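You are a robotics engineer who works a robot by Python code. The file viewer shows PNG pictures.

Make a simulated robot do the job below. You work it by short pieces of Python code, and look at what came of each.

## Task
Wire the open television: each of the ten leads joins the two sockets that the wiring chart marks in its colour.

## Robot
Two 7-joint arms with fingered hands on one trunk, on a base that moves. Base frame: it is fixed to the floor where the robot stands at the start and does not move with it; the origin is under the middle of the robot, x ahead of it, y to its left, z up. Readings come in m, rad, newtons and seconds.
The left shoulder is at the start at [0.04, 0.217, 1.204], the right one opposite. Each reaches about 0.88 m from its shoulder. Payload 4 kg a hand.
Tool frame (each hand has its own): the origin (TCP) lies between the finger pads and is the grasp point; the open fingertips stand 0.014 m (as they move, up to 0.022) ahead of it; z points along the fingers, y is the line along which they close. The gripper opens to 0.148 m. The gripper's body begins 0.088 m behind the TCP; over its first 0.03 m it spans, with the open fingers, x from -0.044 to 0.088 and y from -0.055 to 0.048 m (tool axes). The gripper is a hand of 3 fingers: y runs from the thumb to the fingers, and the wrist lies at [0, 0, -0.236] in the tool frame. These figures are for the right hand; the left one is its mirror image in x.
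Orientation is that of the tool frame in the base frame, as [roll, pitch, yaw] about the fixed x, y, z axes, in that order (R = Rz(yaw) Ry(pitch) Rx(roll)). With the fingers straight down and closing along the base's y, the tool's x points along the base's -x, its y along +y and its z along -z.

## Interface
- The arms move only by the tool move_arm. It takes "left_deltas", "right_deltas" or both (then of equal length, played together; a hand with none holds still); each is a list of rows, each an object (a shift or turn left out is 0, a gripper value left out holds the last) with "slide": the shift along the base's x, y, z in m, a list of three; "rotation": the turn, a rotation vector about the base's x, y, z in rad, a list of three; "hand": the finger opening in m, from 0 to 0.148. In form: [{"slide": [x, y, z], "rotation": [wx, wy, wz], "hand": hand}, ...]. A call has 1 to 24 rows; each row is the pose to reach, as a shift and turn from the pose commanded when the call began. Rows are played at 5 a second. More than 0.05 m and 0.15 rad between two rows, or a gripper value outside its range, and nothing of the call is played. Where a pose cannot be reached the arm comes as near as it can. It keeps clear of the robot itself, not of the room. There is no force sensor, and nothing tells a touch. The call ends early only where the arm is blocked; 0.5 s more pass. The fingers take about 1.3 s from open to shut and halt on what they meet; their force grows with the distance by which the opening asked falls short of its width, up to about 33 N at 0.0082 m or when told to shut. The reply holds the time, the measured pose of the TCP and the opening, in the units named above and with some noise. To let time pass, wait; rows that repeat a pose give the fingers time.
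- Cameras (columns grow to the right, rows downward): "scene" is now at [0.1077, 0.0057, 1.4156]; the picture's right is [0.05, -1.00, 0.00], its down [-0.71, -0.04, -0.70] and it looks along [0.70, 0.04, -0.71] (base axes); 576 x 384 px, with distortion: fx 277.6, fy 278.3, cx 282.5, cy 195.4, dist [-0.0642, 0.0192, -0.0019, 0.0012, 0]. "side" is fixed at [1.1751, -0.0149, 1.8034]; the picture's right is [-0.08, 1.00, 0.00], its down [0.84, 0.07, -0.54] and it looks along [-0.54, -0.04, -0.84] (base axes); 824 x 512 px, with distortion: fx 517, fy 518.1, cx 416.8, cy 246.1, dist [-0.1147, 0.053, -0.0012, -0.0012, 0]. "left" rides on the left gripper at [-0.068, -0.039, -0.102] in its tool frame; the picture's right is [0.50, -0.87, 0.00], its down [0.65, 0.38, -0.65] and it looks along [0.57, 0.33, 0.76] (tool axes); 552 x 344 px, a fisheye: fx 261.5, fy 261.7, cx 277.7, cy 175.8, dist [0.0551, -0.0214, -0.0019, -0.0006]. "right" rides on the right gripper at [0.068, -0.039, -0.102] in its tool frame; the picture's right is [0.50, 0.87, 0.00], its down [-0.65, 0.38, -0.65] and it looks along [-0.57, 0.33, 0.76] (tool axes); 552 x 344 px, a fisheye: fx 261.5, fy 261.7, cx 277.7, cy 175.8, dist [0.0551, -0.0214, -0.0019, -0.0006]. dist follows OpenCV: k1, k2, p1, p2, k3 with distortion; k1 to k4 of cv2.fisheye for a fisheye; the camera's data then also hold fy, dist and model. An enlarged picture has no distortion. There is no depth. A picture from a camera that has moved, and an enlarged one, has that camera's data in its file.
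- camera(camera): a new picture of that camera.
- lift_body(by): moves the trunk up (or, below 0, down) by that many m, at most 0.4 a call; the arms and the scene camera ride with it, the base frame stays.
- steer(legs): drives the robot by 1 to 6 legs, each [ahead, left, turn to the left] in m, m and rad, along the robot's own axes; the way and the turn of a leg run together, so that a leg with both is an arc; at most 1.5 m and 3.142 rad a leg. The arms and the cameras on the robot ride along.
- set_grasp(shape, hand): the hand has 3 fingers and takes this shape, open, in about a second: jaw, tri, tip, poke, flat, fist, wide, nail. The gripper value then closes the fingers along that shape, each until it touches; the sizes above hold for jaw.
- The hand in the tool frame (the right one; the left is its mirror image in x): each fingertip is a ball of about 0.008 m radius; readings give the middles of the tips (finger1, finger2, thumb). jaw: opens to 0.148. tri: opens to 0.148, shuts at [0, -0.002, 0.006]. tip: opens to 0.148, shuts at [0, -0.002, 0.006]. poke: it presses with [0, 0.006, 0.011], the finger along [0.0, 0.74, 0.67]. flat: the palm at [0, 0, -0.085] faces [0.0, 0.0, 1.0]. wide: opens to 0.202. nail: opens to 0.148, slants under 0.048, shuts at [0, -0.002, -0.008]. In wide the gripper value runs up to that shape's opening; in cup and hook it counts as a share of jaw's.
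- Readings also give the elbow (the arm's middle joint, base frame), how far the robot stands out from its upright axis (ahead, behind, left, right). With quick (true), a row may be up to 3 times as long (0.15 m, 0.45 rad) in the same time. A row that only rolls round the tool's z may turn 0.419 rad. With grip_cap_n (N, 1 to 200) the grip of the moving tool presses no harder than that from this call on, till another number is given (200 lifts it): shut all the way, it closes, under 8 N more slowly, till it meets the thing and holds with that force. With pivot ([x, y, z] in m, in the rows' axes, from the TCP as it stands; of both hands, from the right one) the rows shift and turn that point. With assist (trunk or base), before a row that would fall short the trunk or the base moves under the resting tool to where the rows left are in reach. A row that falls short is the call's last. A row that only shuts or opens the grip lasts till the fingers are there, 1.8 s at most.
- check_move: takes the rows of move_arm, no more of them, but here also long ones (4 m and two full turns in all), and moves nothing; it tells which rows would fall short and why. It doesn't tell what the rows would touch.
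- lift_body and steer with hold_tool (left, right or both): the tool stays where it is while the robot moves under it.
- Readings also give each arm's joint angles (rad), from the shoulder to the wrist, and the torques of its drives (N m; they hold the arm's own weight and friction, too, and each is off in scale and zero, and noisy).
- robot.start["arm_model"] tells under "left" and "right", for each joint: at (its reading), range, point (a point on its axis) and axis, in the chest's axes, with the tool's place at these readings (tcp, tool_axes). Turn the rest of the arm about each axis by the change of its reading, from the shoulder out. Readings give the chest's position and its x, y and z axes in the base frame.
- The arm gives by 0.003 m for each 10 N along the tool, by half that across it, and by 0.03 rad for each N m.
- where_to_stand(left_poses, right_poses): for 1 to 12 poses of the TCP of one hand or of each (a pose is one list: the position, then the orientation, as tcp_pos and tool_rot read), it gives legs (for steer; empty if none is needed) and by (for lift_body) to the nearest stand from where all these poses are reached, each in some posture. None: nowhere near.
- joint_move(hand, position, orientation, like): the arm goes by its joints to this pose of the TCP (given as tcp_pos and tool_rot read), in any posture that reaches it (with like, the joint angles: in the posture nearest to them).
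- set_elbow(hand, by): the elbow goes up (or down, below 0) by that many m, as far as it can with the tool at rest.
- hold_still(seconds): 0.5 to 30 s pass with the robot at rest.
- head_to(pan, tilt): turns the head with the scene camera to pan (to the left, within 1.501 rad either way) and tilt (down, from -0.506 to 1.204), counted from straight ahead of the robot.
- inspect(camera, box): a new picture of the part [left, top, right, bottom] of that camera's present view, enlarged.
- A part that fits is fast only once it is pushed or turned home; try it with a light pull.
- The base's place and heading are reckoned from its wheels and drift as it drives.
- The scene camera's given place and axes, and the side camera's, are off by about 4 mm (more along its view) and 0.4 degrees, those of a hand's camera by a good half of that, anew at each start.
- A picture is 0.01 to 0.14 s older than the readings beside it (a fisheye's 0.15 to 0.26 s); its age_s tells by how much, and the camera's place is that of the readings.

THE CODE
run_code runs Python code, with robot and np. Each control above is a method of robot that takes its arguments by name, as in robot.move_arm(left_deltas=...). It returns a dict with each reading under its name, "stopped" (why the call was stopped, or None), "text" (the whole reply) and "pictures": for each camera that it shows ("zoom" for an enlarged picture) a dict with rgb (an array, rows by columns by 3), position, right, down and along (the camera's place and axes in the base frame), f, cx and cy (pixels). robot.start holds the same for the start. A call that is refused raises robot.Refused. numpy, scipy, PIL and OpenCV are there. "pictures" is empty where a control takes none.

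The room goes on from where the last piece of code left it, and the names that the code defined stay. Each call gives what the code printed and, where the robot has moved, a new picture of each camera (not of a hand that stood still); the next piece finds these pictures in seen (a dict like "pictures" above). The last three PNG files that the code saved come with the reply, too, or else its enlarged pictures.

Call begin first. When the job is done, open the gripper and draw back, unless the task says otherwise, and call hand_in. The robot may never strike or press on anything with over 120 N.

Request:
begin()

```text
The code runs in /workdir/runs/start0.
clock: 0.0
left_tcp_pos: [0.3651, 0.2695, 1.0948]
left_tool_rot: [-3.142, 0.001, 3.141]
left_width: 0.1479
left_shape: jaw
left_fingertips: [[-0.071, 0.041, 0.0065], [0.0706, 0.0406, 0.0055], [-0.0002, -0.0816, 0.0065]]
left_joint angles: [1.765, 1.021, -1.325, 2.222, -2.082, 2.307, -1.161]
left_joint torques: [12.4, -3.53, 6.26, -1.86, -0.1, -0.12, 0.02]
left_elbow: [0.2484, 0.5127, 1.2526]
right_tcp_pos: [0.3773, -0.064, 1.1697]
right_tool_rot: [-3.141, -0.002, 3.141]
right_width: 0.1479
right_shape: jaw
right_fingertips: [[0.0712, 0.0411, 0.006], [-0.0712, 0.0412, 0.0061], [0.0003, -0.0816, 0.006]]
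right_joint angles: [1.888, 0.398, -1.269, 1.95, -1.988, 2.325, 2.368]
right_joint torques: [15.59, -0.55, 5.22, -1.52, 0.01, -0.02, 0.06]
right_elbow: [0.3673, -0.3326, 1.3214]
trunk travel left (down, up): [-0.375, 0.131]
robot x, y, heading: [0.0015, 0.0006, 0.001]
stands out: [0.46, 0.276, 0.583, 0.397]
chest position: [0.0057, 0.0026, 1.2042]
chest axes: [[1.0, 0.0, -0.0041], [0.0, 1.0, -0.001], [0.0041, 0.001, 1.0]]
head pan, tilt: [0.052, 0.791]
at 0 s; pictures: scene, right, left, side
```

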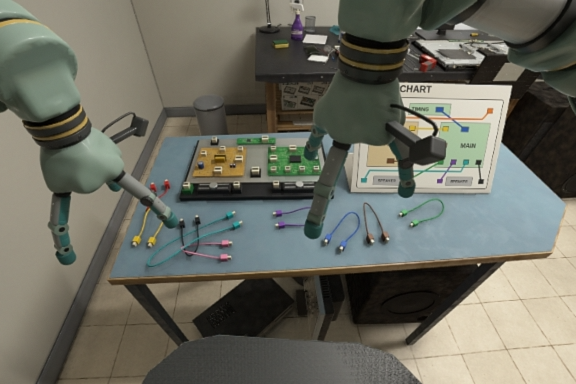

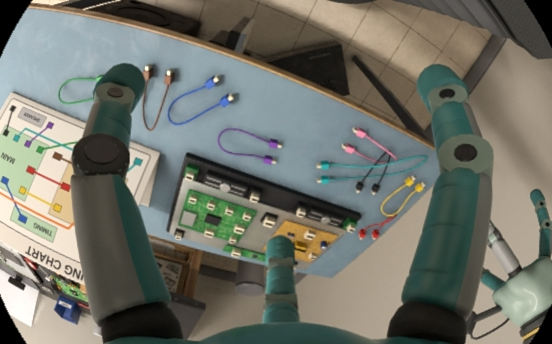

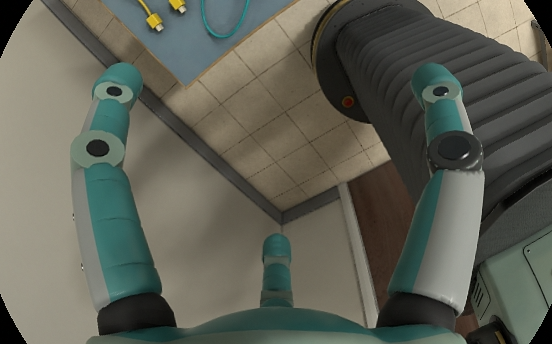

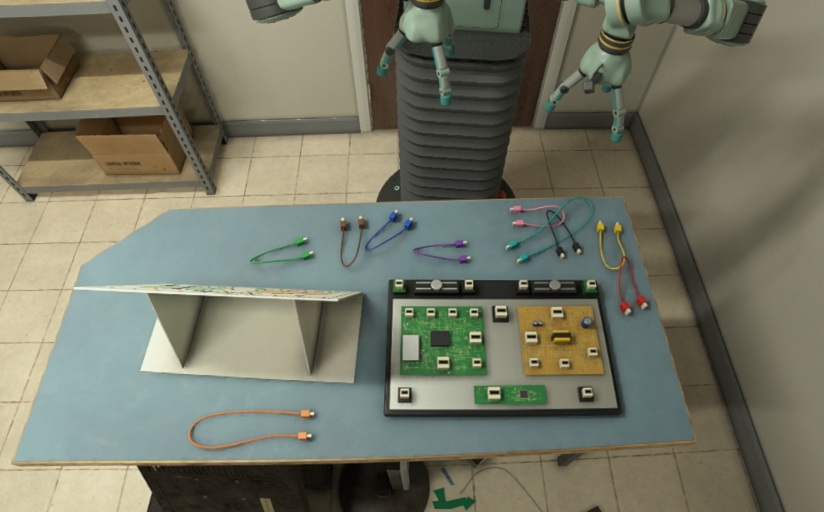

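```python
import json
print(robot.start.keys())
print(robot.start["arm_model"])
for k,v in robot.start["pictures"].items():
    print(k,{a:(b if a!='rgb' else b.shape) for a,b in v.items()})
r=robot.inspect(camera="side",box=[375,265,635,425])
print(r['text'])
print({a:(b if a!='rgb' else b.shape) for a,b in r['pictures']['zoom'].items()})
r=robot.inspect(camera="side",box=[490,180,670,330])
r=robot.inspect(camera="side",box=[240,190,490,290])
```

```text
dict_keys(['stopped', 'text', 'clock', 'left_tcp_pos', 'left_tool_rot', 'left_width', 'left_shape', 'left_fingertips', 'left_joint angles', 'left_joint torques', 'left_elbow', 'right_tcp_pos', 'right_tool_rot', 'right_width', 'right_shape', 'right_fingertips', 'right_joint angles', 'right_joint torques', 'right_elbow', 'trunk travel left (down, up)', 'robot x, y, heading', 'stands out', 'chest position', 'chest axes', 'head pan, tilt', 'pictures', 'arm_model'])
{'left': {'at': [1.76435, 1.02154, -1.32453, 2.2225, -2.08165, 2.3082, -1.16029], 'range': [[-1.15192, 2.96706], [-0.40143, 2.56563], [-2.56563, 2.56563], [0.03491, 2.51327], [-2.86234, 2.86234], [-2.86234, 2.86234], [-3.00197, 3.00197]], 'point': [[0.0351, 0.1452, 0.0011], [0.0351, 0.2153, 0.0012], [0.0912, 0.3088, 0.0125], [0.245, 0.5116, 0.051], [0.2974, 0.441, 0.0835], [0.3534, 0.2672, 0.1319], [0.3539, 0.2672, 0.0769]], 'axis': [[0.0, -1.0, -0.001], [-0.1963, -0.001, 0.9805], [-0.5118, -0.8528, -0.1034], [0.3943, -0.1263, -0.9103], [-0.2963, 0.9201, -0.2561], [0.3419, 0.7937, 0.5031], [-0.0079, -0.0003, 1.0]], 'slides': [False, False, False, False, False, False, False], 'tcp': [0.3553, 0.2672, -0.1038], 'tool_axes': [[-1.0, 0.0004, -0.0079], [0.0004, 1.0, 0.0003], [0.0079, 0.0003, -1.0]]}, 'right': {'at': [1.88775, 0.39811, -1.2692, 1.94953, -1.98776, 2.32478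, 2.36928], 'range': [[-1.15192, 2.96706], [-0.40143, 2.56563], [-2.56563, 2.56563], [0.03491, 2.51327], [-2.86234, 2.86234], [-2.86234, 2.86234], [-3.00197, 3.00197]], 'point': [[0.0351, -0.1476, 0.0008], [0.0351, -0.2178, 0.0008], [0.1309, -0.2603, 0.0326], [0.3623, -0.333, 0.1189], [0.3821, -0.2487, 0.1549], [0.3662, -0.0672, 0.2047], [0.3666, -0.0671, 0.1497]], 'axis': [[0.0, -1.0, -0.001], [0.3156, 0.001, -0.9489], [0.8747, -0.388, 0.2905], [-0.4106, -0.2747, 0.8694], [-0.084, 0.9609, 0.2639], [-0.6169, 0.6049, -0.5036], [0.0068, 0.0013, -1.0]], 'slides': [False, False, False, False, False, False, False], 'tcp': [0.3678, -0.0669, -0.031], 'tool_axes': [[-1.0, -0.0001, -0.0068], [-0.0001, 1.0, 0.0013], [0.0068, 0.0013, -1.0]]}}
scene {'position': array([0.1077, 0.0057, 1.4156]), 'right': array([ 5.190e-02, -9.987e-01,  8.000e-04]), 'down': array([-0.7127, -0.0376, -0.7005]), 'along': array([ 0.6996,  0.0358, -0.7137]), 'f': 277.6, 'cx': 282.5, 'cy': 195.4, 'fy': 278.3, 'dist': array([-0.0642,  0.0192, -0.0019,  0.0012,  0.    ]), 'model': 'radial', 'age_s': 0.038, 'rgb': (384, 576, 3)}
right {'position': array([ 0.3076, -0.104 ,  1.2699]), 'right': array([-4.994e-01,  8.664e-01, -4.000e-04]), 'down': array([0.6556, 0.3781, 0.6536]), 'along': array([ 0.5664,  0.3262, -0.7568]), 'f': 261.5, 'cx': 277.7, 'cy': 175.8, 'fy': 261.7, 'dist': array([ 0.0551, -0.0214, -0.0019, -0.0006]), 'model': 'fisheye', 'age_s': 0.199, 'rgb': (344, 552, 3)}
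left {'position': array([0.4305, 0.2297, 1.1974]), 'right': array([-5.019e-01, -8.649e-01,  8.000e-04]), 'down': array([-0.6549,  0.3807,  0.6528]), 'along': array([-0.5649,  0.327 , -0.7575]), 'f': 261.5, 'cx': 277.7, 'cy': 175.8, 'fy': 261.7, 'dist': array([ 0.0551, -0.0214, -0.0019, -0.0006]), 'model': 'fisheye', 'age_s': 0.195, 'rgb': (344, 552, 3)}
side {'position': array([ 1.1751, -0.0149,  1.8034]), 'right': array([-0.0817,  0.9967,  0.    ]), 'down': array([ 0.8373,  0.0686, -0.5425]), 'along': array([-0.5407, -0.0443, -0.8401]), 'f': 517.0, 'cx': 416.8, 'cy': 246.1, 'fy': 518.1, 'dist': array([-0.1147,  0.053 , -0.0012, -0.0012,  0.    ]), 'model': 'radial', 'age_s': 0.035, 'rgb': (512, 824, 3)}
3.07 times; it has an f, cx and cy of its own
{'position': array([ 1.1751, -0.0149,  1.8034]), 'right': array([-0.0817,  0.9967,  0.    ]), 'down': array([ 0.8373,  0.0686, -0.5425]), 'along': array([-0.5407, -0.0443, -0.8401]), 'f': 1588.0, 'cx': 130.0, 'cy': -57.5, 'age_s': 0.035, 'rgb': (511, 824, 3)}
at 0 s; pictures: 002_zoom.png, 003_zoom.png, 004_zoom.png
```

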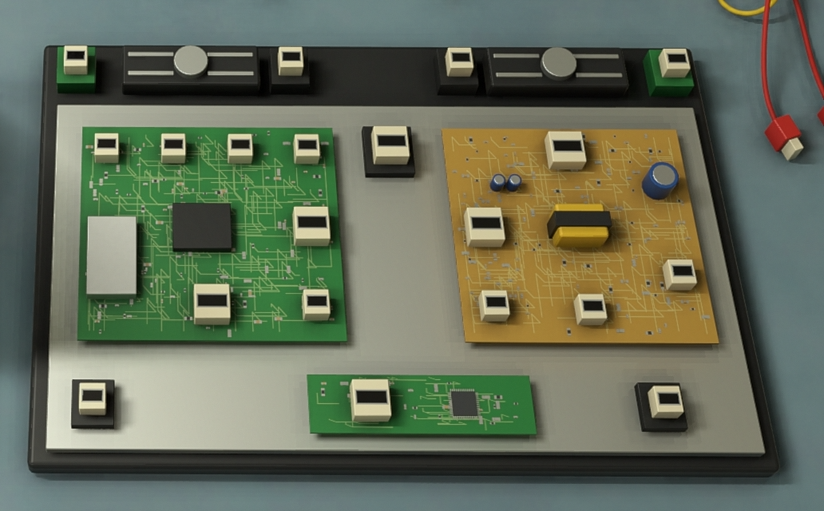

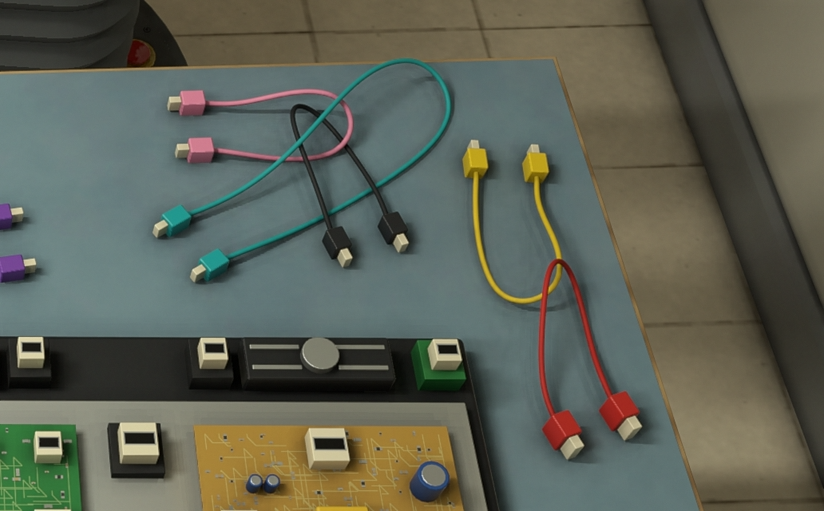

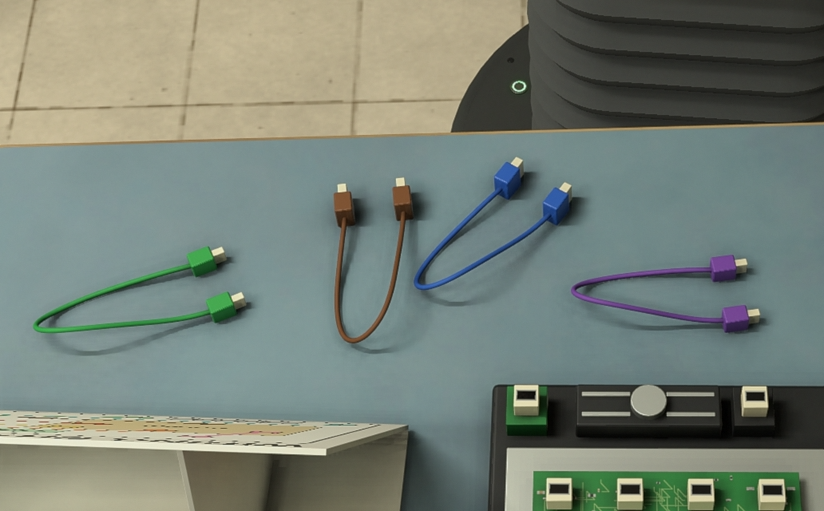

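```python
rows=[{"slide":[-0.01*i,-0.04*i,0.0]} for i in range(1,11)]
print(robot.check_move(right_deltas=rows)['text'])
r=robot.move_arm(right_deltas=rows)
print(r['text'])
r=robot.inspect(camera="scene",box=[335,70,525,200])
r=robot.inspect(camera="scene",box=[170,115,340,215])
```

```text
right hand would fall short: row 10 (row 10: joint 1, 6 at its end (1 is at the shoulder); short by 0.011 m and 0.0 rad; another posture of the arm reaches the last pose; with assist the robot looks for a place from which the rows are in reach)
right fingertips at the last pose, as now bent (base frame): [[0.205, -0.425, 1.164], [0.347, -0.425, 1.164], [0.276, -0.548, 1.164]]
clock: 3.0
left_tcp_pos: [0.3638, 0.2666, 1.0956]
left_tool_rot: [-3.142, -0.001, 3.141]
left_width: 0.1479
left_shape: jaw
left_fingertips: [[-0.071, 0.041, 0.0065], [0.0706, 0.0406, 0.0055], [-0.0002, -0.0816, 0.0065]]
left_joint angles: [1.763, 1.021, -1.326, 2.217, -2.082, 2.307, -1.164]
left_joint torques: [12.72, -4.25, 6.27, -1.8, -0.09, -0.1, 0.07]
left_elbow: [0.2511, 0.5153, 1.2528]
right_tcp_pos: [0.2807, -0.4538, 1.1686]
right_tool_rot: [-3.141, -0.002, 3.141]
right_width: 0.1479
right_shape: jaw
right_fingertips: [[0.0712, 0.0411, 0.006], [-0.0712, 0.0412, 0.0061], [0.0003, -0.0816, 0.006]]
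right_joint angles: [2.939, 1.459, -2.293, 2.056, -2.454, 2.892, 0.904]
right_joint torques: [5.92, -15.88, 4.81, -0.8, -0.07, -0.06, 0.14]
right_elbow: [0.0701, -0.5785, 1.2578]
right hand out of reach, approached as far as the arm can: row 10 (row 10: joint 1, 6 at its end (1 is at the shoulder); short by 0.013 m and 0.0 rad)
right joints allow a turn about the tool's z of: [1.92, -3.84]
trunk travel left (down, up): [-0.375, 0.131]
robot x, y, heading: [0.0015, 0.0006, 0.001]
stands out: [0.459, 0.276, 0.58, 0.647]
chest position: [0.0042, -0.0004, 1.2039]
chest axes: [[1.0, 0.0, -0.003], [0.0, 1.0, 0.0006], [0.003, -0.0006, 1.0]]
head pan, tilt: [0.052, 0.791]
at 3 s; pictures: scene, right, side, 007_zoom.png, 008_zoom.png
```

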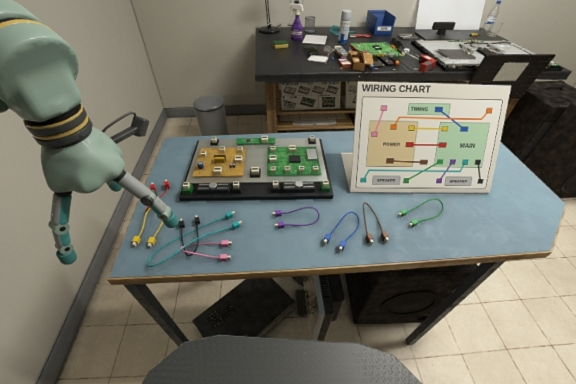

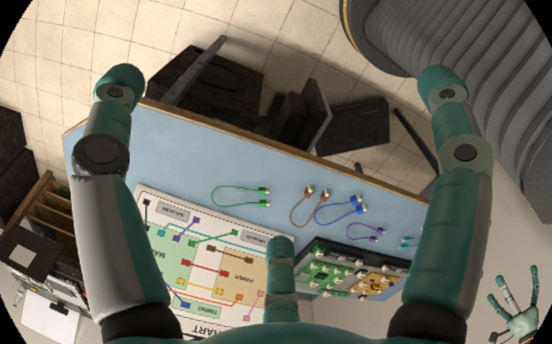

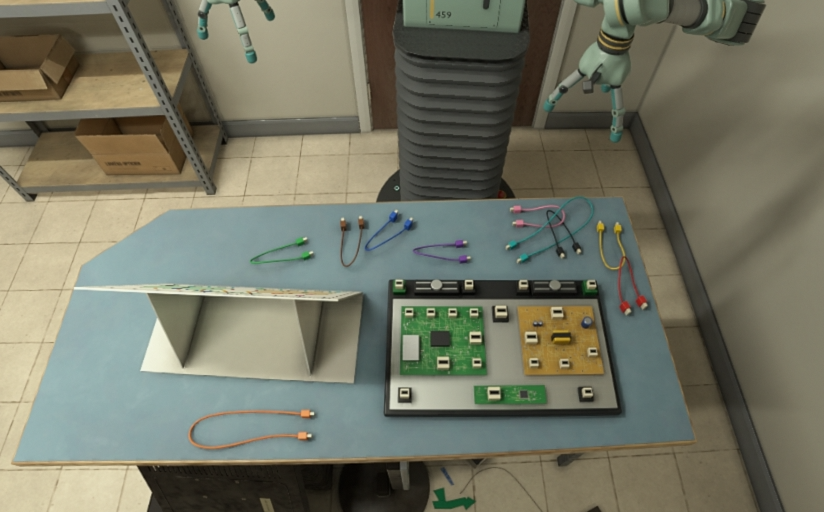

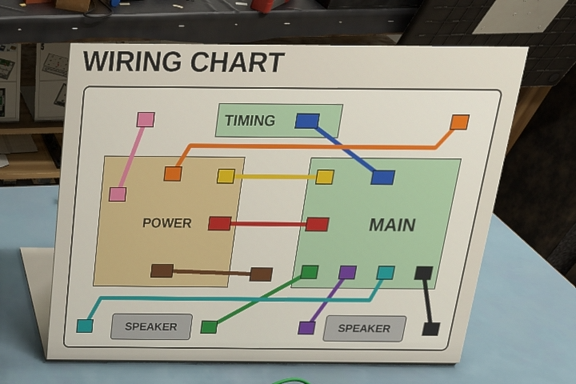

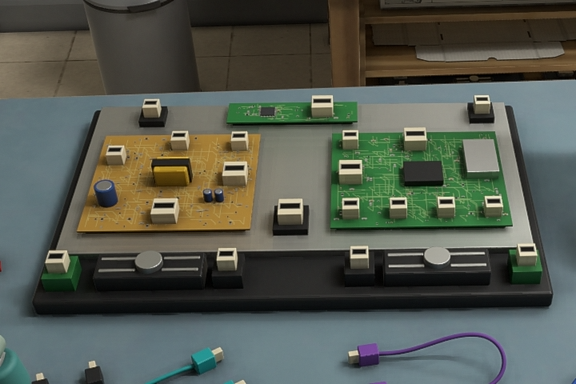

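```python
import cv2, numpy as np
from PIL import Image
from scipy.spatial.transform import Rotation as Rot
np.set_printoptions(precision=4,suppress=True,linewidth=150)
def camR(p): return np.array([p['right'],p['down'],p['along']]).T
def ray(p,u,v):
    K=np.array([[p['f'],0,p['cx']],[0,p.get('fy',p['f']),p['cy']],[0,0,1.]])
    pt=np.array([[[u,v]]],float)
    if 'dist' in p and p.get('model')=='fisheye':
        x=cv2.fisheye.undistortPoints(pt,K,np.array(p['dist'],float)).ravel()
    elif 'dist' in p:
        x=cv2.undistortPoints(pt,K,np.array(p['dist'],float)).ravel()
    else:
        x=np.array([(u-p['cx'])/p['f'],(v-p['cy'])/p['f']])
    d=camR(p)@np.array([x[0],x[1],1.]); return np.array(p['position']),d/np.linalg.norm(d)
def onz(p,u,v,z):
    o,d=ray(p,u,v); return o+d*(z-o[2])/d[2]
def proj(p,X):
    X=np.atleast_2d(np.array(X,float)); c=(X-np.array(p['position']))@camR(p)
    K=np.array([[p['f'],0,p['cx']],[0,p.get('fy',p['f']),p['cy']],[0,0,1.]])
    if 'dist' in p and p.get('model')=='fisheye':
        uv=cv2.fisheye.projectPoints(c.reshape(-1,1,3),np.zeros(3),np.zeros(3),K,np.array(p['dist'],float))[0].reshape(-1,2)
    elif 'dist' in p:
        uv=cv2.projectPoints(c.reshape(-1,1,3),np.zeros(3),np.zeros(3),K,np.array(p['dist'],float))[0].reshape(-1,2)
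    else:
        uv=np.stack([c[:,0]/c[:,2]*p['f']+p['cx'],c[:,1]/c[:,2]*p['f']+p['cy']],1)
    return uv if len(uv)>1 else uv[0]
def tri(rays):
    A=np.zeros((3,3));b=np.zeros(3)
    for o,d in rays:
        M=np.eye(3)-np.outer(d,d);A+=M;b+=M@o
    X=np.linalg.solve(A,b)
    return X,[float(np.linalg.norm(np.cross(X-o,d))) for o,d in rays]
def zoom(cam,box):
    return robot.inspect(camera=cam,box=[int(round(b)) for b in box])['pictures']['zoom']
def save(img,name): Image.fromarray(np.asarray(img,np.uint8)).save(name)
z1=zoom("side",[380,268,516,353])
z2=zoom("side",[500,190,636,275])
z3=zoom("side",[300,195,436,280])
```

```text
at 3 s; pictures: 010_zoom.png, 011_zoom.png, 012_zoom.png
```

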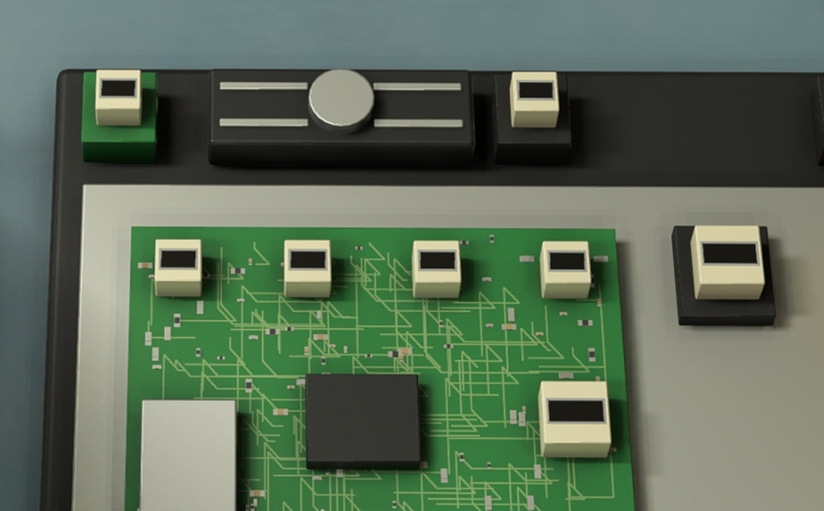

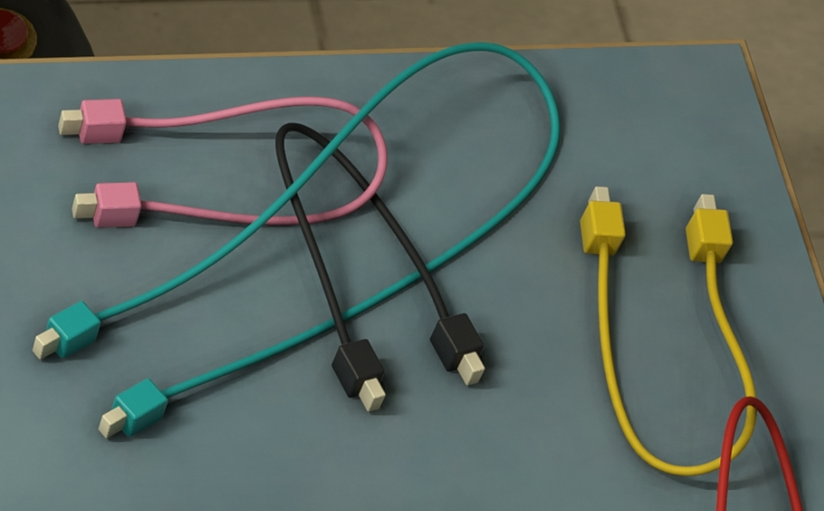

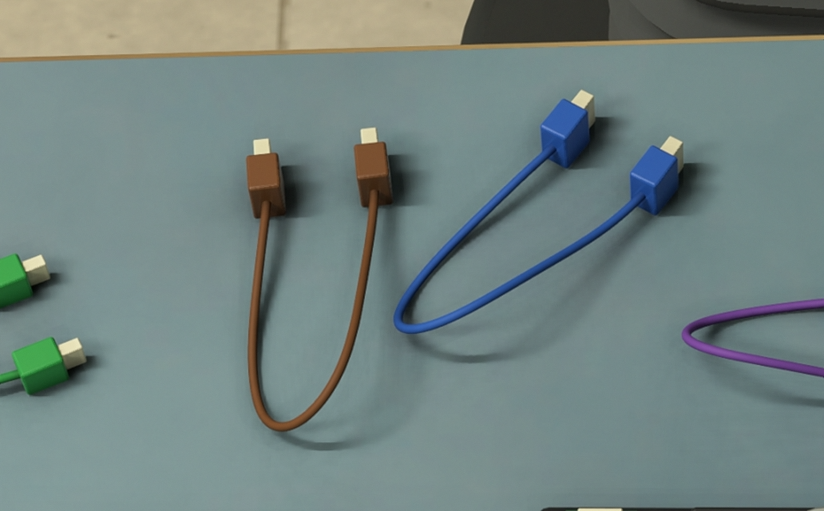

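```python
zs=zoom("side",[375,265,635,425])
zc=zoom("scene",[170,115,340,215])
S_side={'black2':(75,56),'purple2':(290,57),'green2':(459,58),'teal2':(676,59),
'black1':(106,144),'teal1':(173,144),'purple1':(240,145),'green1':(307,145),'brown2':(391,141),'brown1':(567,145),
'red2':(312,221),'red1':(485,222),'blue1':(211,300),'yellow2':(317,300),'yellow1':(494,301),'orange1':(592,305),'pink1':(683,270),
'orange2':(92,395),'blue2':(371,396),'pink2':(668,398)}
S_sc={'black2':(526,251),'purple2':(360,253),'green2':(227,255),'teal2':(56,257),
'black1':(493,203),'teal1':(446,204),'purple1':(399,205),'green1':(350,205),'brown2':(290,206),'brown1':(164,206),
'red2':(350,167),'red1':(235,169),'blue1':(415,135),'yellow2':(350,136),'yellow1':(239,137),'orange1':(179,137),'pink1':(116,151),
'orange2':(482,101),'blue2':(322,101),'pink2':(151,104)}
SOCK0={}
for k in S_side:
    X,e=tri([ray(zs,*S_side[k]),ray(zc,*S_sc[k])]); SOCK0[k]=X
    print(k,X,np.array(e))
ps=seen['side'];pc=seen['scene']
print(tri([ray(ps,623,198),ray(pc,108,278)]))
print(tri([ray(ps,170,210),ray(pc,549,253)]))
```

```text
black2 [ 0.679  -0.0888  0.8907] [0.0028 0.0028]
purple2 [0.6683 0.05   0.8915] [0.0016 0.0016]
green2 [0.66   0.1597 0.8917] [0.0013 0.0013]
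teal2 [0.6495 0.3001 0.8925] [0.0009 0.0009]
black1 [ 0.7401 -0.0632  0.8903] [0.0026 0.0026]
teal1 [ 0.7365 -0.0215  0.8903] [0.0021 0.0021]
purple1 [0.7335 0.0203 0.8899] [0.0015 0.0015]
green1 [0.7303 0.0628 0.8907] [0.0018 0.0018]
brown2 [0.724  0.1151 0.8926] [0.0015 0.0015]
brown1 [0.7179 0.2251 0.893 ] [0.001 0.001]
red2 [0.7821 0.0668 0.8922] [0.0018 0.0018]
red1 [0.774  0.1719 0.8921] [0.0012 0.0012]
blue1 [0.837  0.0083 0.8905] [0.0023 0.0023]
yellow2 [0.8318 0.0707 0.8908] [0.0017 0.0017]
yellow1 [0.8239 0.1759 0.8913] [0.0016 0.0016]
orange1 [0.8215 0.2336 0.891 ] [0.0011 0.0011]
pink1 [0.7956 0.2885 0.8921] [0. 0.]
orange2 [ 0.8994 -0.0572  0.8895] [0.0024 0.0024]
blue2 [0.8873 0.1028 0.8919] [0.0017 0.0017]
pink2 [0.8743 0.2728 0.8913] [0.0009 0.0009]
(array([0.3815, 0.4168, 0.8453]), [0.0008185231013186086, 0.0008185231013187425])
(array([ 0.5047, -0.6534,  0.8384]), [0.005986749448932313, 0.005986749448932477])
at 3 s; pictures: 013_zoom.png, 014_zoom.png
```

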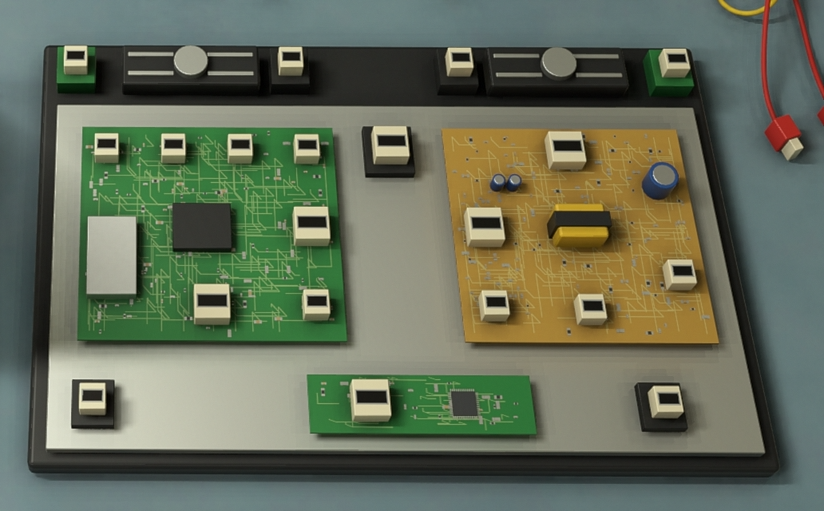

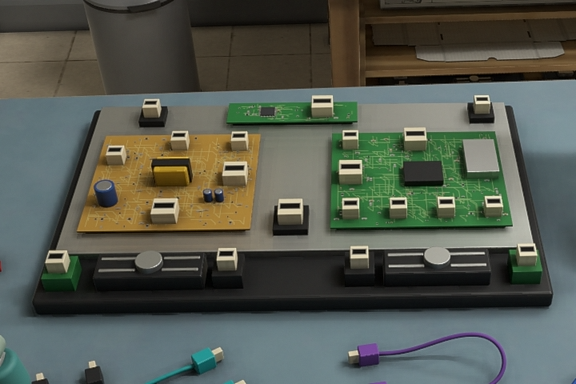

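```python
import time,datetime
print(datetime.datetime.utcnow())
t0=time.time()
r=robot.move_arm(right_deltas=[{"slide":[0.015*i,0.025*i,0]} for i in range(1,9)])
for sh in ['jaw','tri','tip','nail']:
    r=robot.set_grasp(shape=sh,hand='right')
    print(sh,r['right_width'],r['right_fingertips'])
    for w in [0.06,0.04,0.03,0.02,0.012,0.0]:
        r=robot.move_arm(right_deltas=[{"hand":w}])
        print(' ',w,r['right_width'],r['right_fingertips'])
        if w==0.012: save(r['pictures']['right']['rgb'],f'g_{sh}.png')
print(time.time()-t0,r['clock'])
```

```text
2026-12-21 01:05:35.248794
jaw 0.1479 [[0.0712, 0.0411, 0.006], [-0.0712, 0.0412, 0.0061], [0.0003, -0.0816, 0.006]]
  0.06 0.0563 [[0.0277, 0.0164, 0.0047], [-0.028, 0.0166, 0.0053], [0.0001, -0.0371, 0.0055]]
  0.04 0.0396 [[0.0216, 0.0129, 0.0053], [-0.0218, 0.0127, 0.0055], [-0.0003, -0.0266, 0.006]]
  0.03 0.0288 [[0.0132, 0.0075, 0.0031], [-0.0131, 0.0079, 0.0032], [-0.0006, -0.019, 0.0047]]
  0.02 0.0188 [[0.0117, 0.0067, 0.0038], [-0.0114, 0.007, 0.004], [0.0002, -0.0166, 0.0052]]
  0.012 0.0131 [[0.0108, 0.007, 0.0051], [-0.011, 0.0065, 0.0044], [0.0003, -0.0135, 0.0052]]
Traceback (most recent call last):
  File "code5", line 12, in <module>
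    if w==0.012: save(r['pictures']['right']['rgb'],f'g_{sh}.png')
                      ~~~~~~~~~~~~~^^^^^^^^^
KeyError: 'right'
at 14 s; pictures: scene, right, side
```

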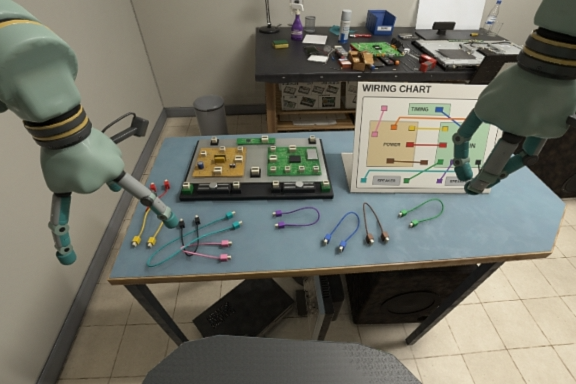

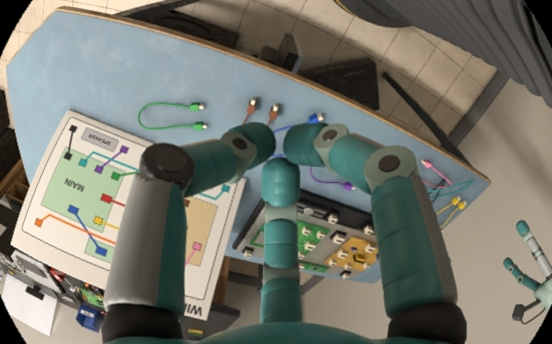

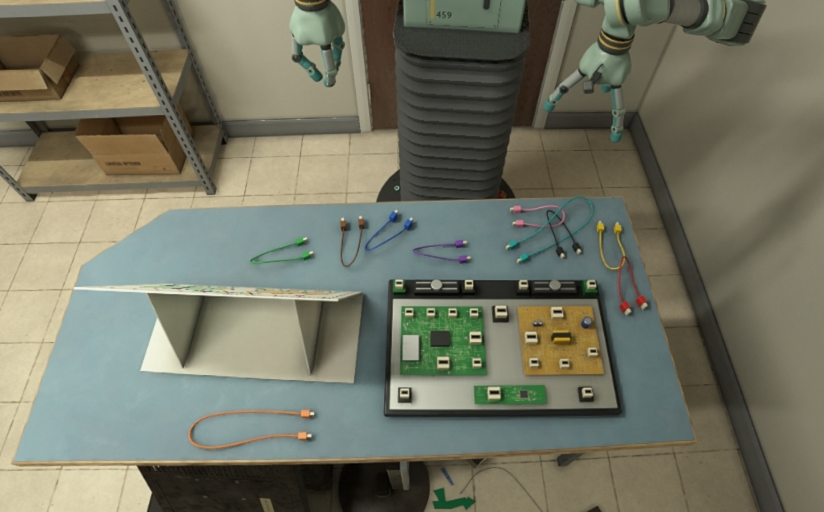

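```python
t0=time.time()
ims=[]
for sh in ['jaw','tri','tip','nail']:
    r=robot.set_grasp(shape=sh,hand='right')
    print(sh,r['right_width'],r['right_fingertips'])
    for w in [0.045,0.03,0.02,0.012,0.0]:
        r=robot.move_arm(right_deltas=[{"hand":w}]*4)
        print(' ',w,r['right_width'],r['right_fingertips'])
        if w==0.02: ims.append(zoom('right',[150,80,410,260])['rgb'])
print(r['text'])
print([i.shape for i in ims])
save(np.vstack([np.hstack(ims[:2]),np.hstack(ims[2:])]),'shapes.png')
print(time.time()-t0,r['clock'])
```

```text
jaw 0.1068 [[0.054, 0.0305, 0.0073], [-0.0538, 0.0298, 0.0069], [-0.0005, -0.0631, 0.0059]]
  0.045 0.045 [[0.026, 0.0143, 0.0054], [-0.0256, 0.0156, 0.0057], [0.0001, -0.0294, 0.0057]]
  0.03 0.0307 [[0.0193, 0.0109, 0.0055], [-0.0212, 0.0105, 0.0063], [0.0, -0.0227, 0.006]]
  0.02 0.021 [[0.0162, 0.0094, 0.0066], [-0.015, 0.009, 0.0077], [0.0002, -0.0177, 0.0062]]
  0.012 0.0122 [[0.0124, 0.0075, 0.0056], [-0.0118, 0.0058, 0.0051], [0.0004, -0.0148, 0.0061]]
  0.0 0.0 [[0.0044, 0.0043, 0.0063], [-0.005, 0.0042, 0.0055], [-0.0004, -0.0053, 0.0054]]
tri 0.1388 [[0.0663, 0.0373, 0.0085], [-0.0642, 0.037, 0.0087], [0.0003, -0.0791, 0.0064]]
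  0.045 0.045 [[0.0258, 0.0148, 0.0053], [-0.0256, 0.0156, 0.0059], [0.0005, -0.0295, 0.006]]
  0.03 0.0307 [[0.0182, 0.0115, 0.0047], [-0.0192, 0.0113, 0.0051], [-0.0007, -0.0228, 0.0055]]
  0.02 0.0194 [[0.0145, 0.0075, 0.0054], [-0.0148, 0.0079, 0.005], [0.0001, -0.0173, 0.0054]]
  0.012 0.0113 [[0.012, 0.0082, 0.0057], [-0.0122, 0.0063, 0.0068], [0.0007, -0.0133, 0.006]]
  0.0 0.0001 [[0.0048, 0.0043, 0.0062], [-0.0047, 0.0041, 0.006], [-0.0001, -0.0058, 0.0066]]
tip 0.1393 [[0.0641, 0.0376, 0.009], [-0.0651, 0.0365, 0.0095], [-0.0002, -0.0756, 0.0089]]
  0.045 0.0428 [[0.0257, 0.0142, 0.0059], [-0.0262, 0.0147, 0.0056], [0.0001, -0.0302, 0.0057]]
  0.03 0.0286 [[0.0198, 0.0121, 0.0056], [-0.0189, 0.0112, 0.0058], [0.0004, -0.0225, 0.0061]]
  0.02 0.0197 [[0.0144, 0.0088, 0.0059], [-0.0145, 0.0089, 0.0068], [0.0, -0.0174, 0.0064]]
  0.012 0.0106 [[0.0113, 0.0061, 0.006], [-0.0118, 0.0075, 0.0063], [0.0003, -0.0143, 0.0057]]
  0.0 0.0 [[0.0052, 0.0031, 0.0064], [-0.0052, 0.0032, 0.0053], [0.0004, -0.0052, 0.0051]]
nail 0.1408 [[0.0644, 0.0371, 0.009], [-0.062, 0.0359, 0.0095], [0.0003, -0.0746, 0.009]]
  0.045 0.0466 [[0.0257, 0.014, -0.0083], [-0.026, 0.0146, -0.0081], [0.0002, -0.0301, -0.0079]]
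  0.03 0.0281 [[0.0184, 0.0103, -0.0084], [-0.0199, 0.011, -0.0077], [-0.0002, -0.0222, -0.0083]]
  0.02 0.0195 [[0.0147, 0.0091, -0.0087], [-0.0151, 0.0088, -0.0083], [0.0001, -0.0176, -0.0085]]
  0.012 0.0113 [[0.0122, 0.007, -0.0085], [-0.012, 0.0072, -0.0081], [0.0003, -0.0137, -0.0086]]
  0.0 0.0 [[0.0048, 0.0042, -0.0076], [-0.0062, 0.0042, -0.0077], [0.0002, -0.0052, -0.0075]]
clock: 51.6
left_tcp_pos: [0.3644, 0.2678, 1.0957]
left_tool_rot: [-3.142, -0.001, 3.141]
left_width: 0.1479
left_shape: jaw
left_fingertips: [[-0.071, 0.041, 0.0065], [0.0706, 0.0406, 0.0055], [-0.0002, -0.0816, 0.0065]]
left_joint angles: [1.763, 1.021, -1.325, 2.222, -2.082, 2.307, -1.161]
left_joint torques: [12.45, -4.15, 6.38, -1.89, -0.09, -0.09, 0.07]
left_elbow: [0.2492, 0.5119, 1.2526]
right_tcp_pos: [0.4022, -0.2523, 1.1716]
right_tool_rot: [-3.141, -0.002, 3.141]
right_width: 0.0
right_shape: nail
right_fingertips: [[0.0048, 0.0042, -0.0076], [-0.0062, 0.0042, -0.0077], [0.0002, -0.0052, -0.0075]]
right_joint angles: [2.21, 0.888, -1.735, 1.967, -1.815, 2.142, 1.915]
right_joint torques: [12.5, -5.28, 5.16, -1.74, -0.04, 0.0, 0.12]
right_elbow: [0.2475, -0.4818, 1.3496]
right joints allow a turn about the tool's z of: [1.396, -4.887]
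trunk travel left (down, up): [-0.375, 0.131]
robot x, y, heading: [0.0015, 0.0006, 0.001]
stands out: [0.459, 0.276, 0.581, 0.551]
chest position: [0.0048, -0.0, 1.2023]
chest axes: [[1.0, 0.0, -0.0038], [0.0, 1.0, -0.0001], [0.0038, 0.0001, 1.0]]
head pan, tilt: [0.052, 0.791]
[(552, 552, 3), (552, 552, 3), (552, 552, 3), (552, 552, 3)]
28.81045651435852 51.6
at 52 s; pictures: scene, right, side, shapes.png
```

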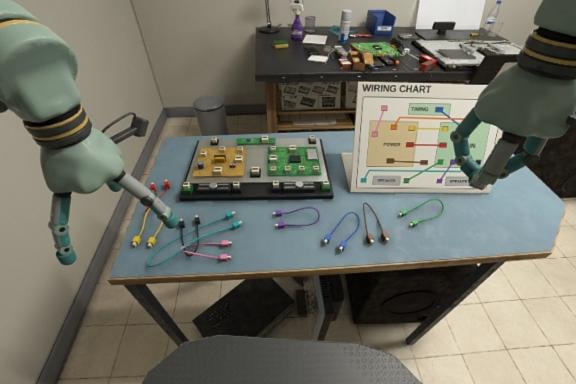

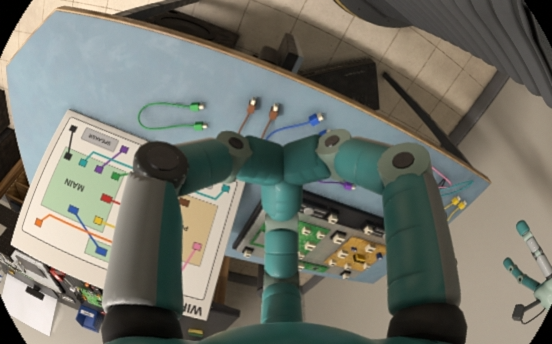

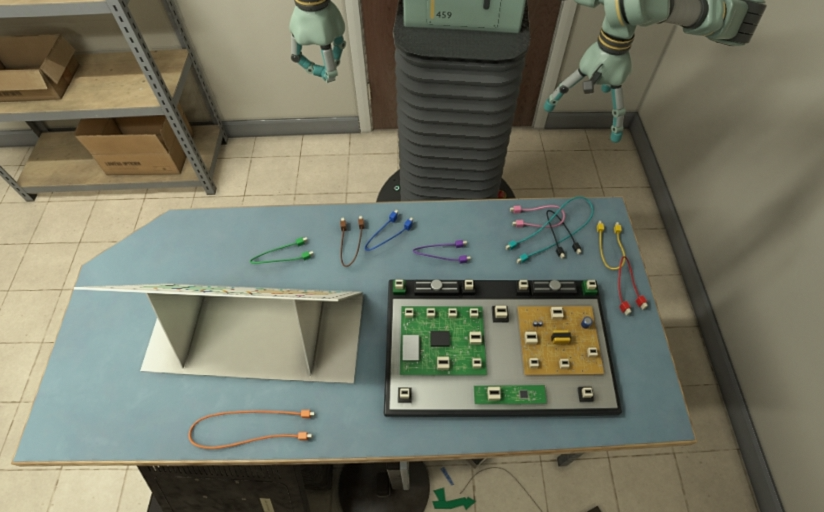

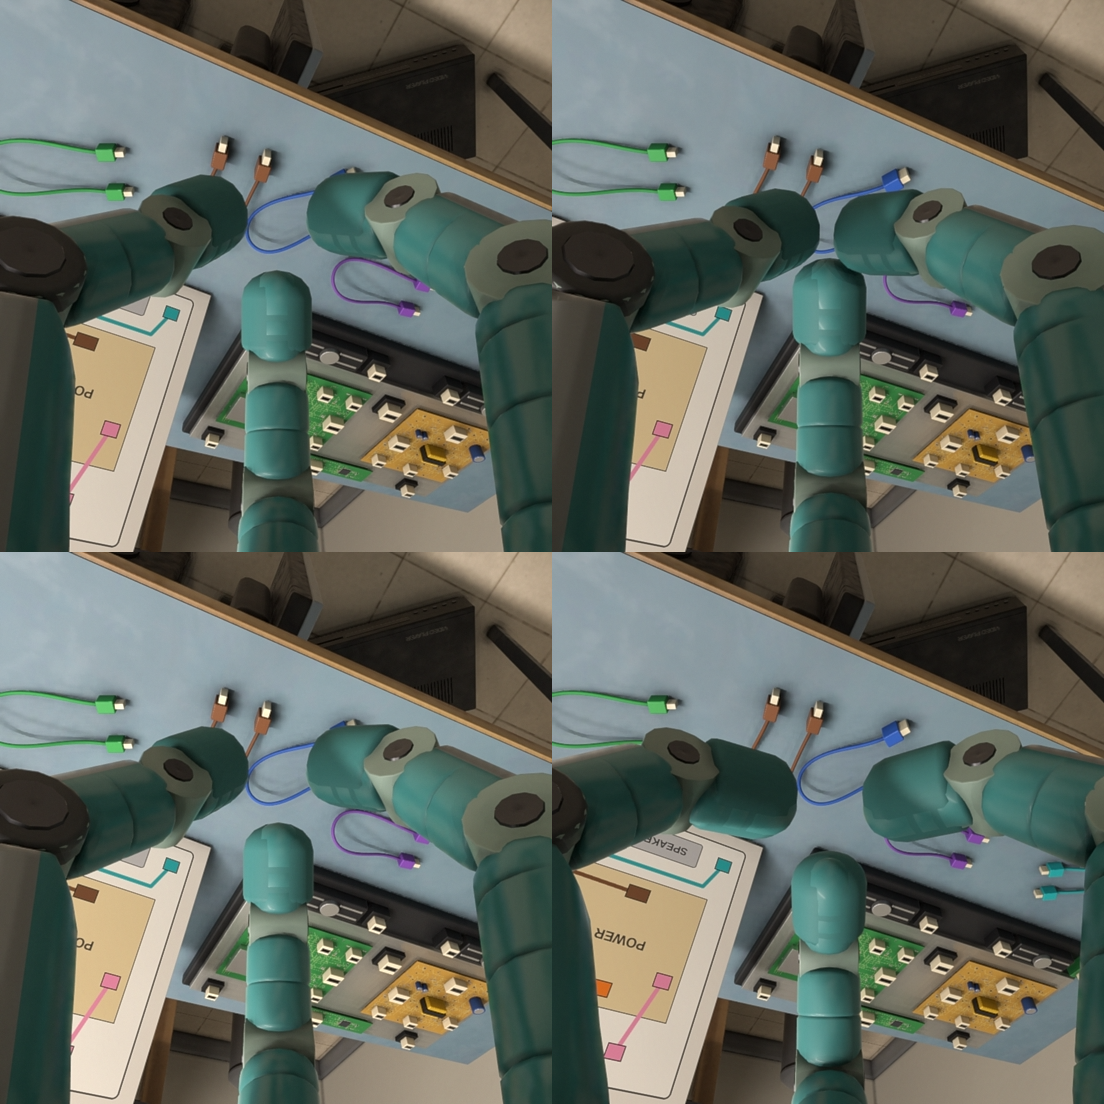

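```python
ps=seen['side'];pc=seen['scene']
ZT=0.843
for n,uv in dict(c1=(623,198),c2=(170,210),c3=(80,265),c4=(12,464),c5=(695,441),orA=(307,413),orB=(305,436),orLoop=(190,433),chb1=(141,371),chb2=(354,382),chb3=(364,293),
   tv1=(389,283),tv2=(597,283),tv3=(622,415),tv4=(385,415)).items():
    print(n,onz(ps,*uv,ZT))
print('chart top',tri([ray(ps,74,288),ray(pc,511,85)]),tri([ray(ps,338,300),ray(pc,357,82)]))
for n,uv in dict(a=(192,322),b=(205,338),c=(255,340),d=(320,340),e=(352,324),f=(440,322),leg=(408,343),leg2=(185,342)).items():
    print(n,onz(pc,*uv,0.0))
r=robot.set_grasp(shape='jaw',hand='right')
r=robot.move_arm(right_deltas=[{"hand":0.02}]*4)
z1=zoom('scene',[435,90,550,200])
z2=zoom('side',[260,0,390,100])
z3=zoom('side',[370,0,570,215])
```

```text
c1 [0.3801 0.4169 0.843 ]
c2 [ 0.5038 -0.6572  0.843 ]
c3 [ 0.6698 -0.8152  0.843 ]
c4 [ 1.0886 -0.7614  0.843 ]
c5 [0.9413 0.4815 0.843 ]
orA [ 0.9405 -0.2384  0.843 ]
orB [ 0.9824 -0.2343  0.843 ]
orLoop [ 0.9992 -0.4482  0.843 ]
chb1 [ 0.8934 -0.5831  0.843 ]
chb2 [ 0.8736 -0.1596  0.843 ]
chb3 [ 0.6823 -0.1662  0.843 ]
tv1 [ 0.6542 -0.1166  0.843 ]
tv2 [0.6193 0.3275 0.843 ]
tv3 [0.9004 0.3485 0.843 ]
tv4 [ 0.9311 -0.0937  0.843 ]
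chart top (array([ 0.8549, -0.5778,  1.1114]), [0.004135485046891261, 0.004135485046891483]) (array([ 0.8351, -0.1578,  1.1099]), [0.0036997353806170843, 0.0036997353806172218])
a [ 0.5849  0.4843 -0.    ]
b [0.514  0.4009 0.    ]
c [0.5204 0.1584 0.    ]
d [ 0.5366 -0.1527  0.    ]
e [ 0.6192 -0.3149  0.    ]
f [ 0.6435 -0.7622  0.    ]
leg [ 0.5384 -0.5741  0.    ]
leg2 [0.4891 0.493  0.    ]
at 56 s; pictures: scene, right, side, 054_zoom.png, 055_zoom.png, 056_zoom.png
```

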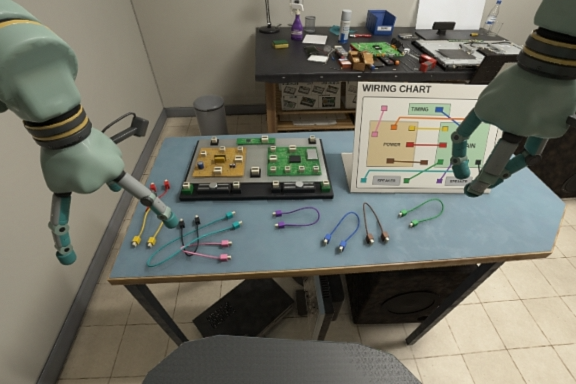

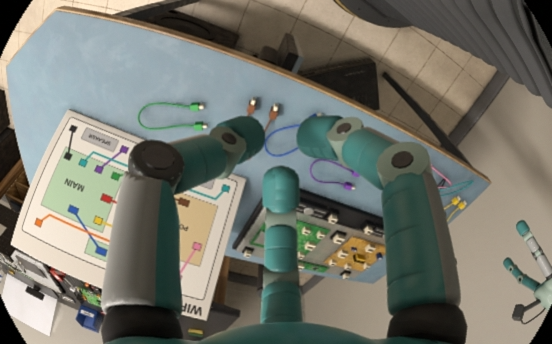

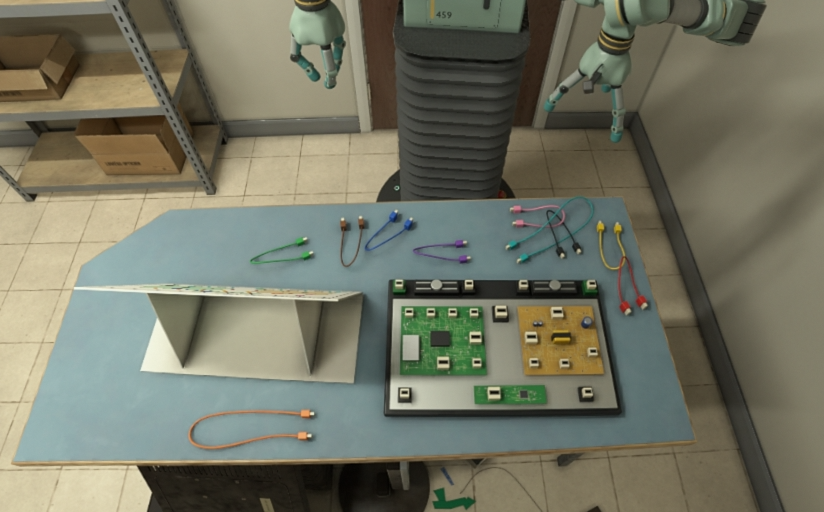

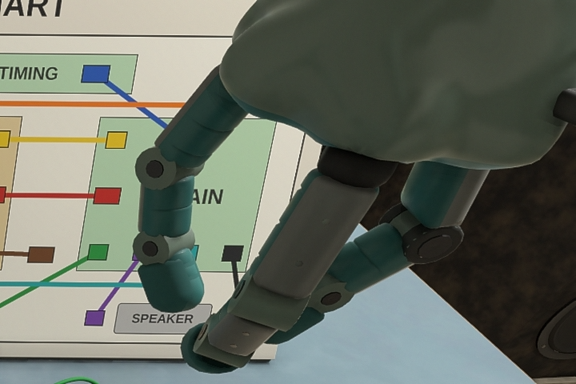

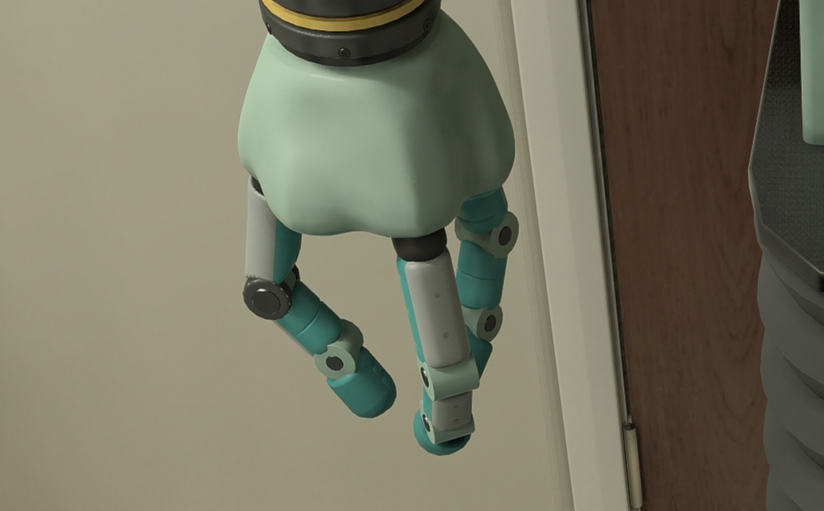

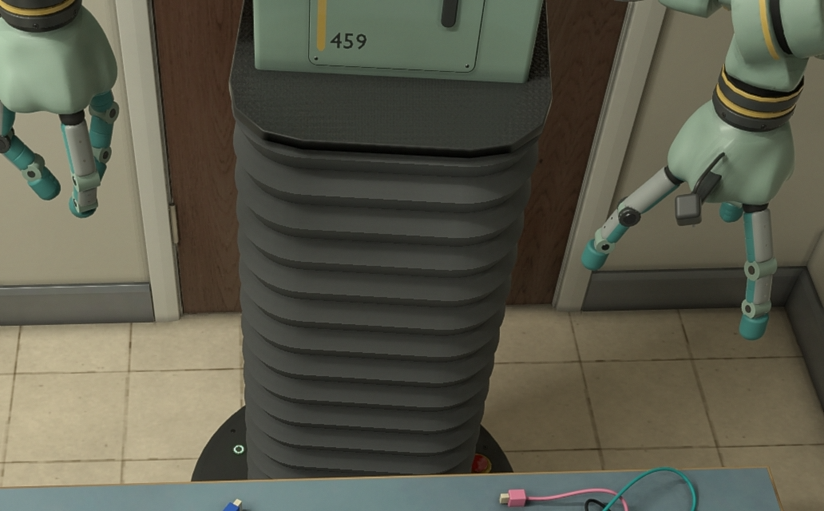

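```python
def TR(r,h): return np.array(r[h+'_tcp_pos']),Rot.from_euler('xyz',r[h+'_tool_rot']).as_matrix()
pr=seen['right']; P,R=TR(r,'right')
print('cam in tool',R.T@(pr['position']-P),R.T@camR(pr))
def toolray(p,u,v,P,R):
    o,d=ray(p,u,v); return R.T@(o-P),R.T@d
# thumb plane x=+off
for n,uv,off in [('PIP',(155,157),0.010),('DIP',(231,139),0.009),('base',(140,335),0.0),('tipend',(265,133),0)]:
    o,d=toolray(pr,*uv,P,R); print('thumb',n,o+d*(off-o[0])/d[0])
nrm=np.array([0.5,-0.866,0]);rad=np.array([0.866,0.5,0])
for n,uv,off in [('PIP',(401,160),0.010),('DIP',(344,128),0.009),('base',(425,335),0.0),('tipend',(298,133),0)]:
    o,d=toolray(pr,*uv,P,R); X=o+d*(off-o@nrm)/(d@nrm); print('f1',n,X@rad,X[2])
print(r['right_fingertips'])
print('platform',tri([ray(z3,385,150),ray(seen['scene'],292,338)]))
print(onz(z3,385,150,1.0),onz(z3,385,150,0.95),onz(seen['scene'],292,338,1.0),onz(seen['scene'],292,338,0.95))
print(onz(z3,240,115,0.97),onz(z3,548,120,0.97))
```

```text
cam in tool [ 0.0702 -0.0396 -0.1012] [[ 0.5005 -0.6553 -0.5658]
 [ 0.8658  0.3788  0.3271]
 [-0.     -0.6536  0.7569]]
thumb PIP [ 0.01   -0.0503 -0.0379]
thumb DIP [ 0.009  -0.027  -0.0089]
thumb base [ 0.     -0.0372 -0.0879]
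thumb tipend [ 0.     -0.0073  0.0246]
f1 PIP 0.05127970944644493 -0.04005792725282616
f1 DIP 0.03785639875364556 -0.00857807222285406
f1 base 0.04092962700273686 -0.08880646011813019
f1 tipend 0.013590214374387514 0.019471445204220797
[[0.0147, 0.0089, 0.0049], [-0.0159, 0.0092, 0.0065], [-0.0008, -0.0183, 0.0061]]
platform (array([0.2109, 0.0004, 1.0763]), [0.0015143693907022572, 0.0015143693907022583])
[0.1098 0.0037 1.    ] [0.0435 0.0049 0.95  ] [ 0.2341 -0.0023  1.    ] [ 0.2494 -0.0031  0.95  ]
[ 0.0223 -0.1596  0.97  ] [0.0031 0.1837 0.97  ]
at 56 s; pictures: none, as the robot has not moved
```

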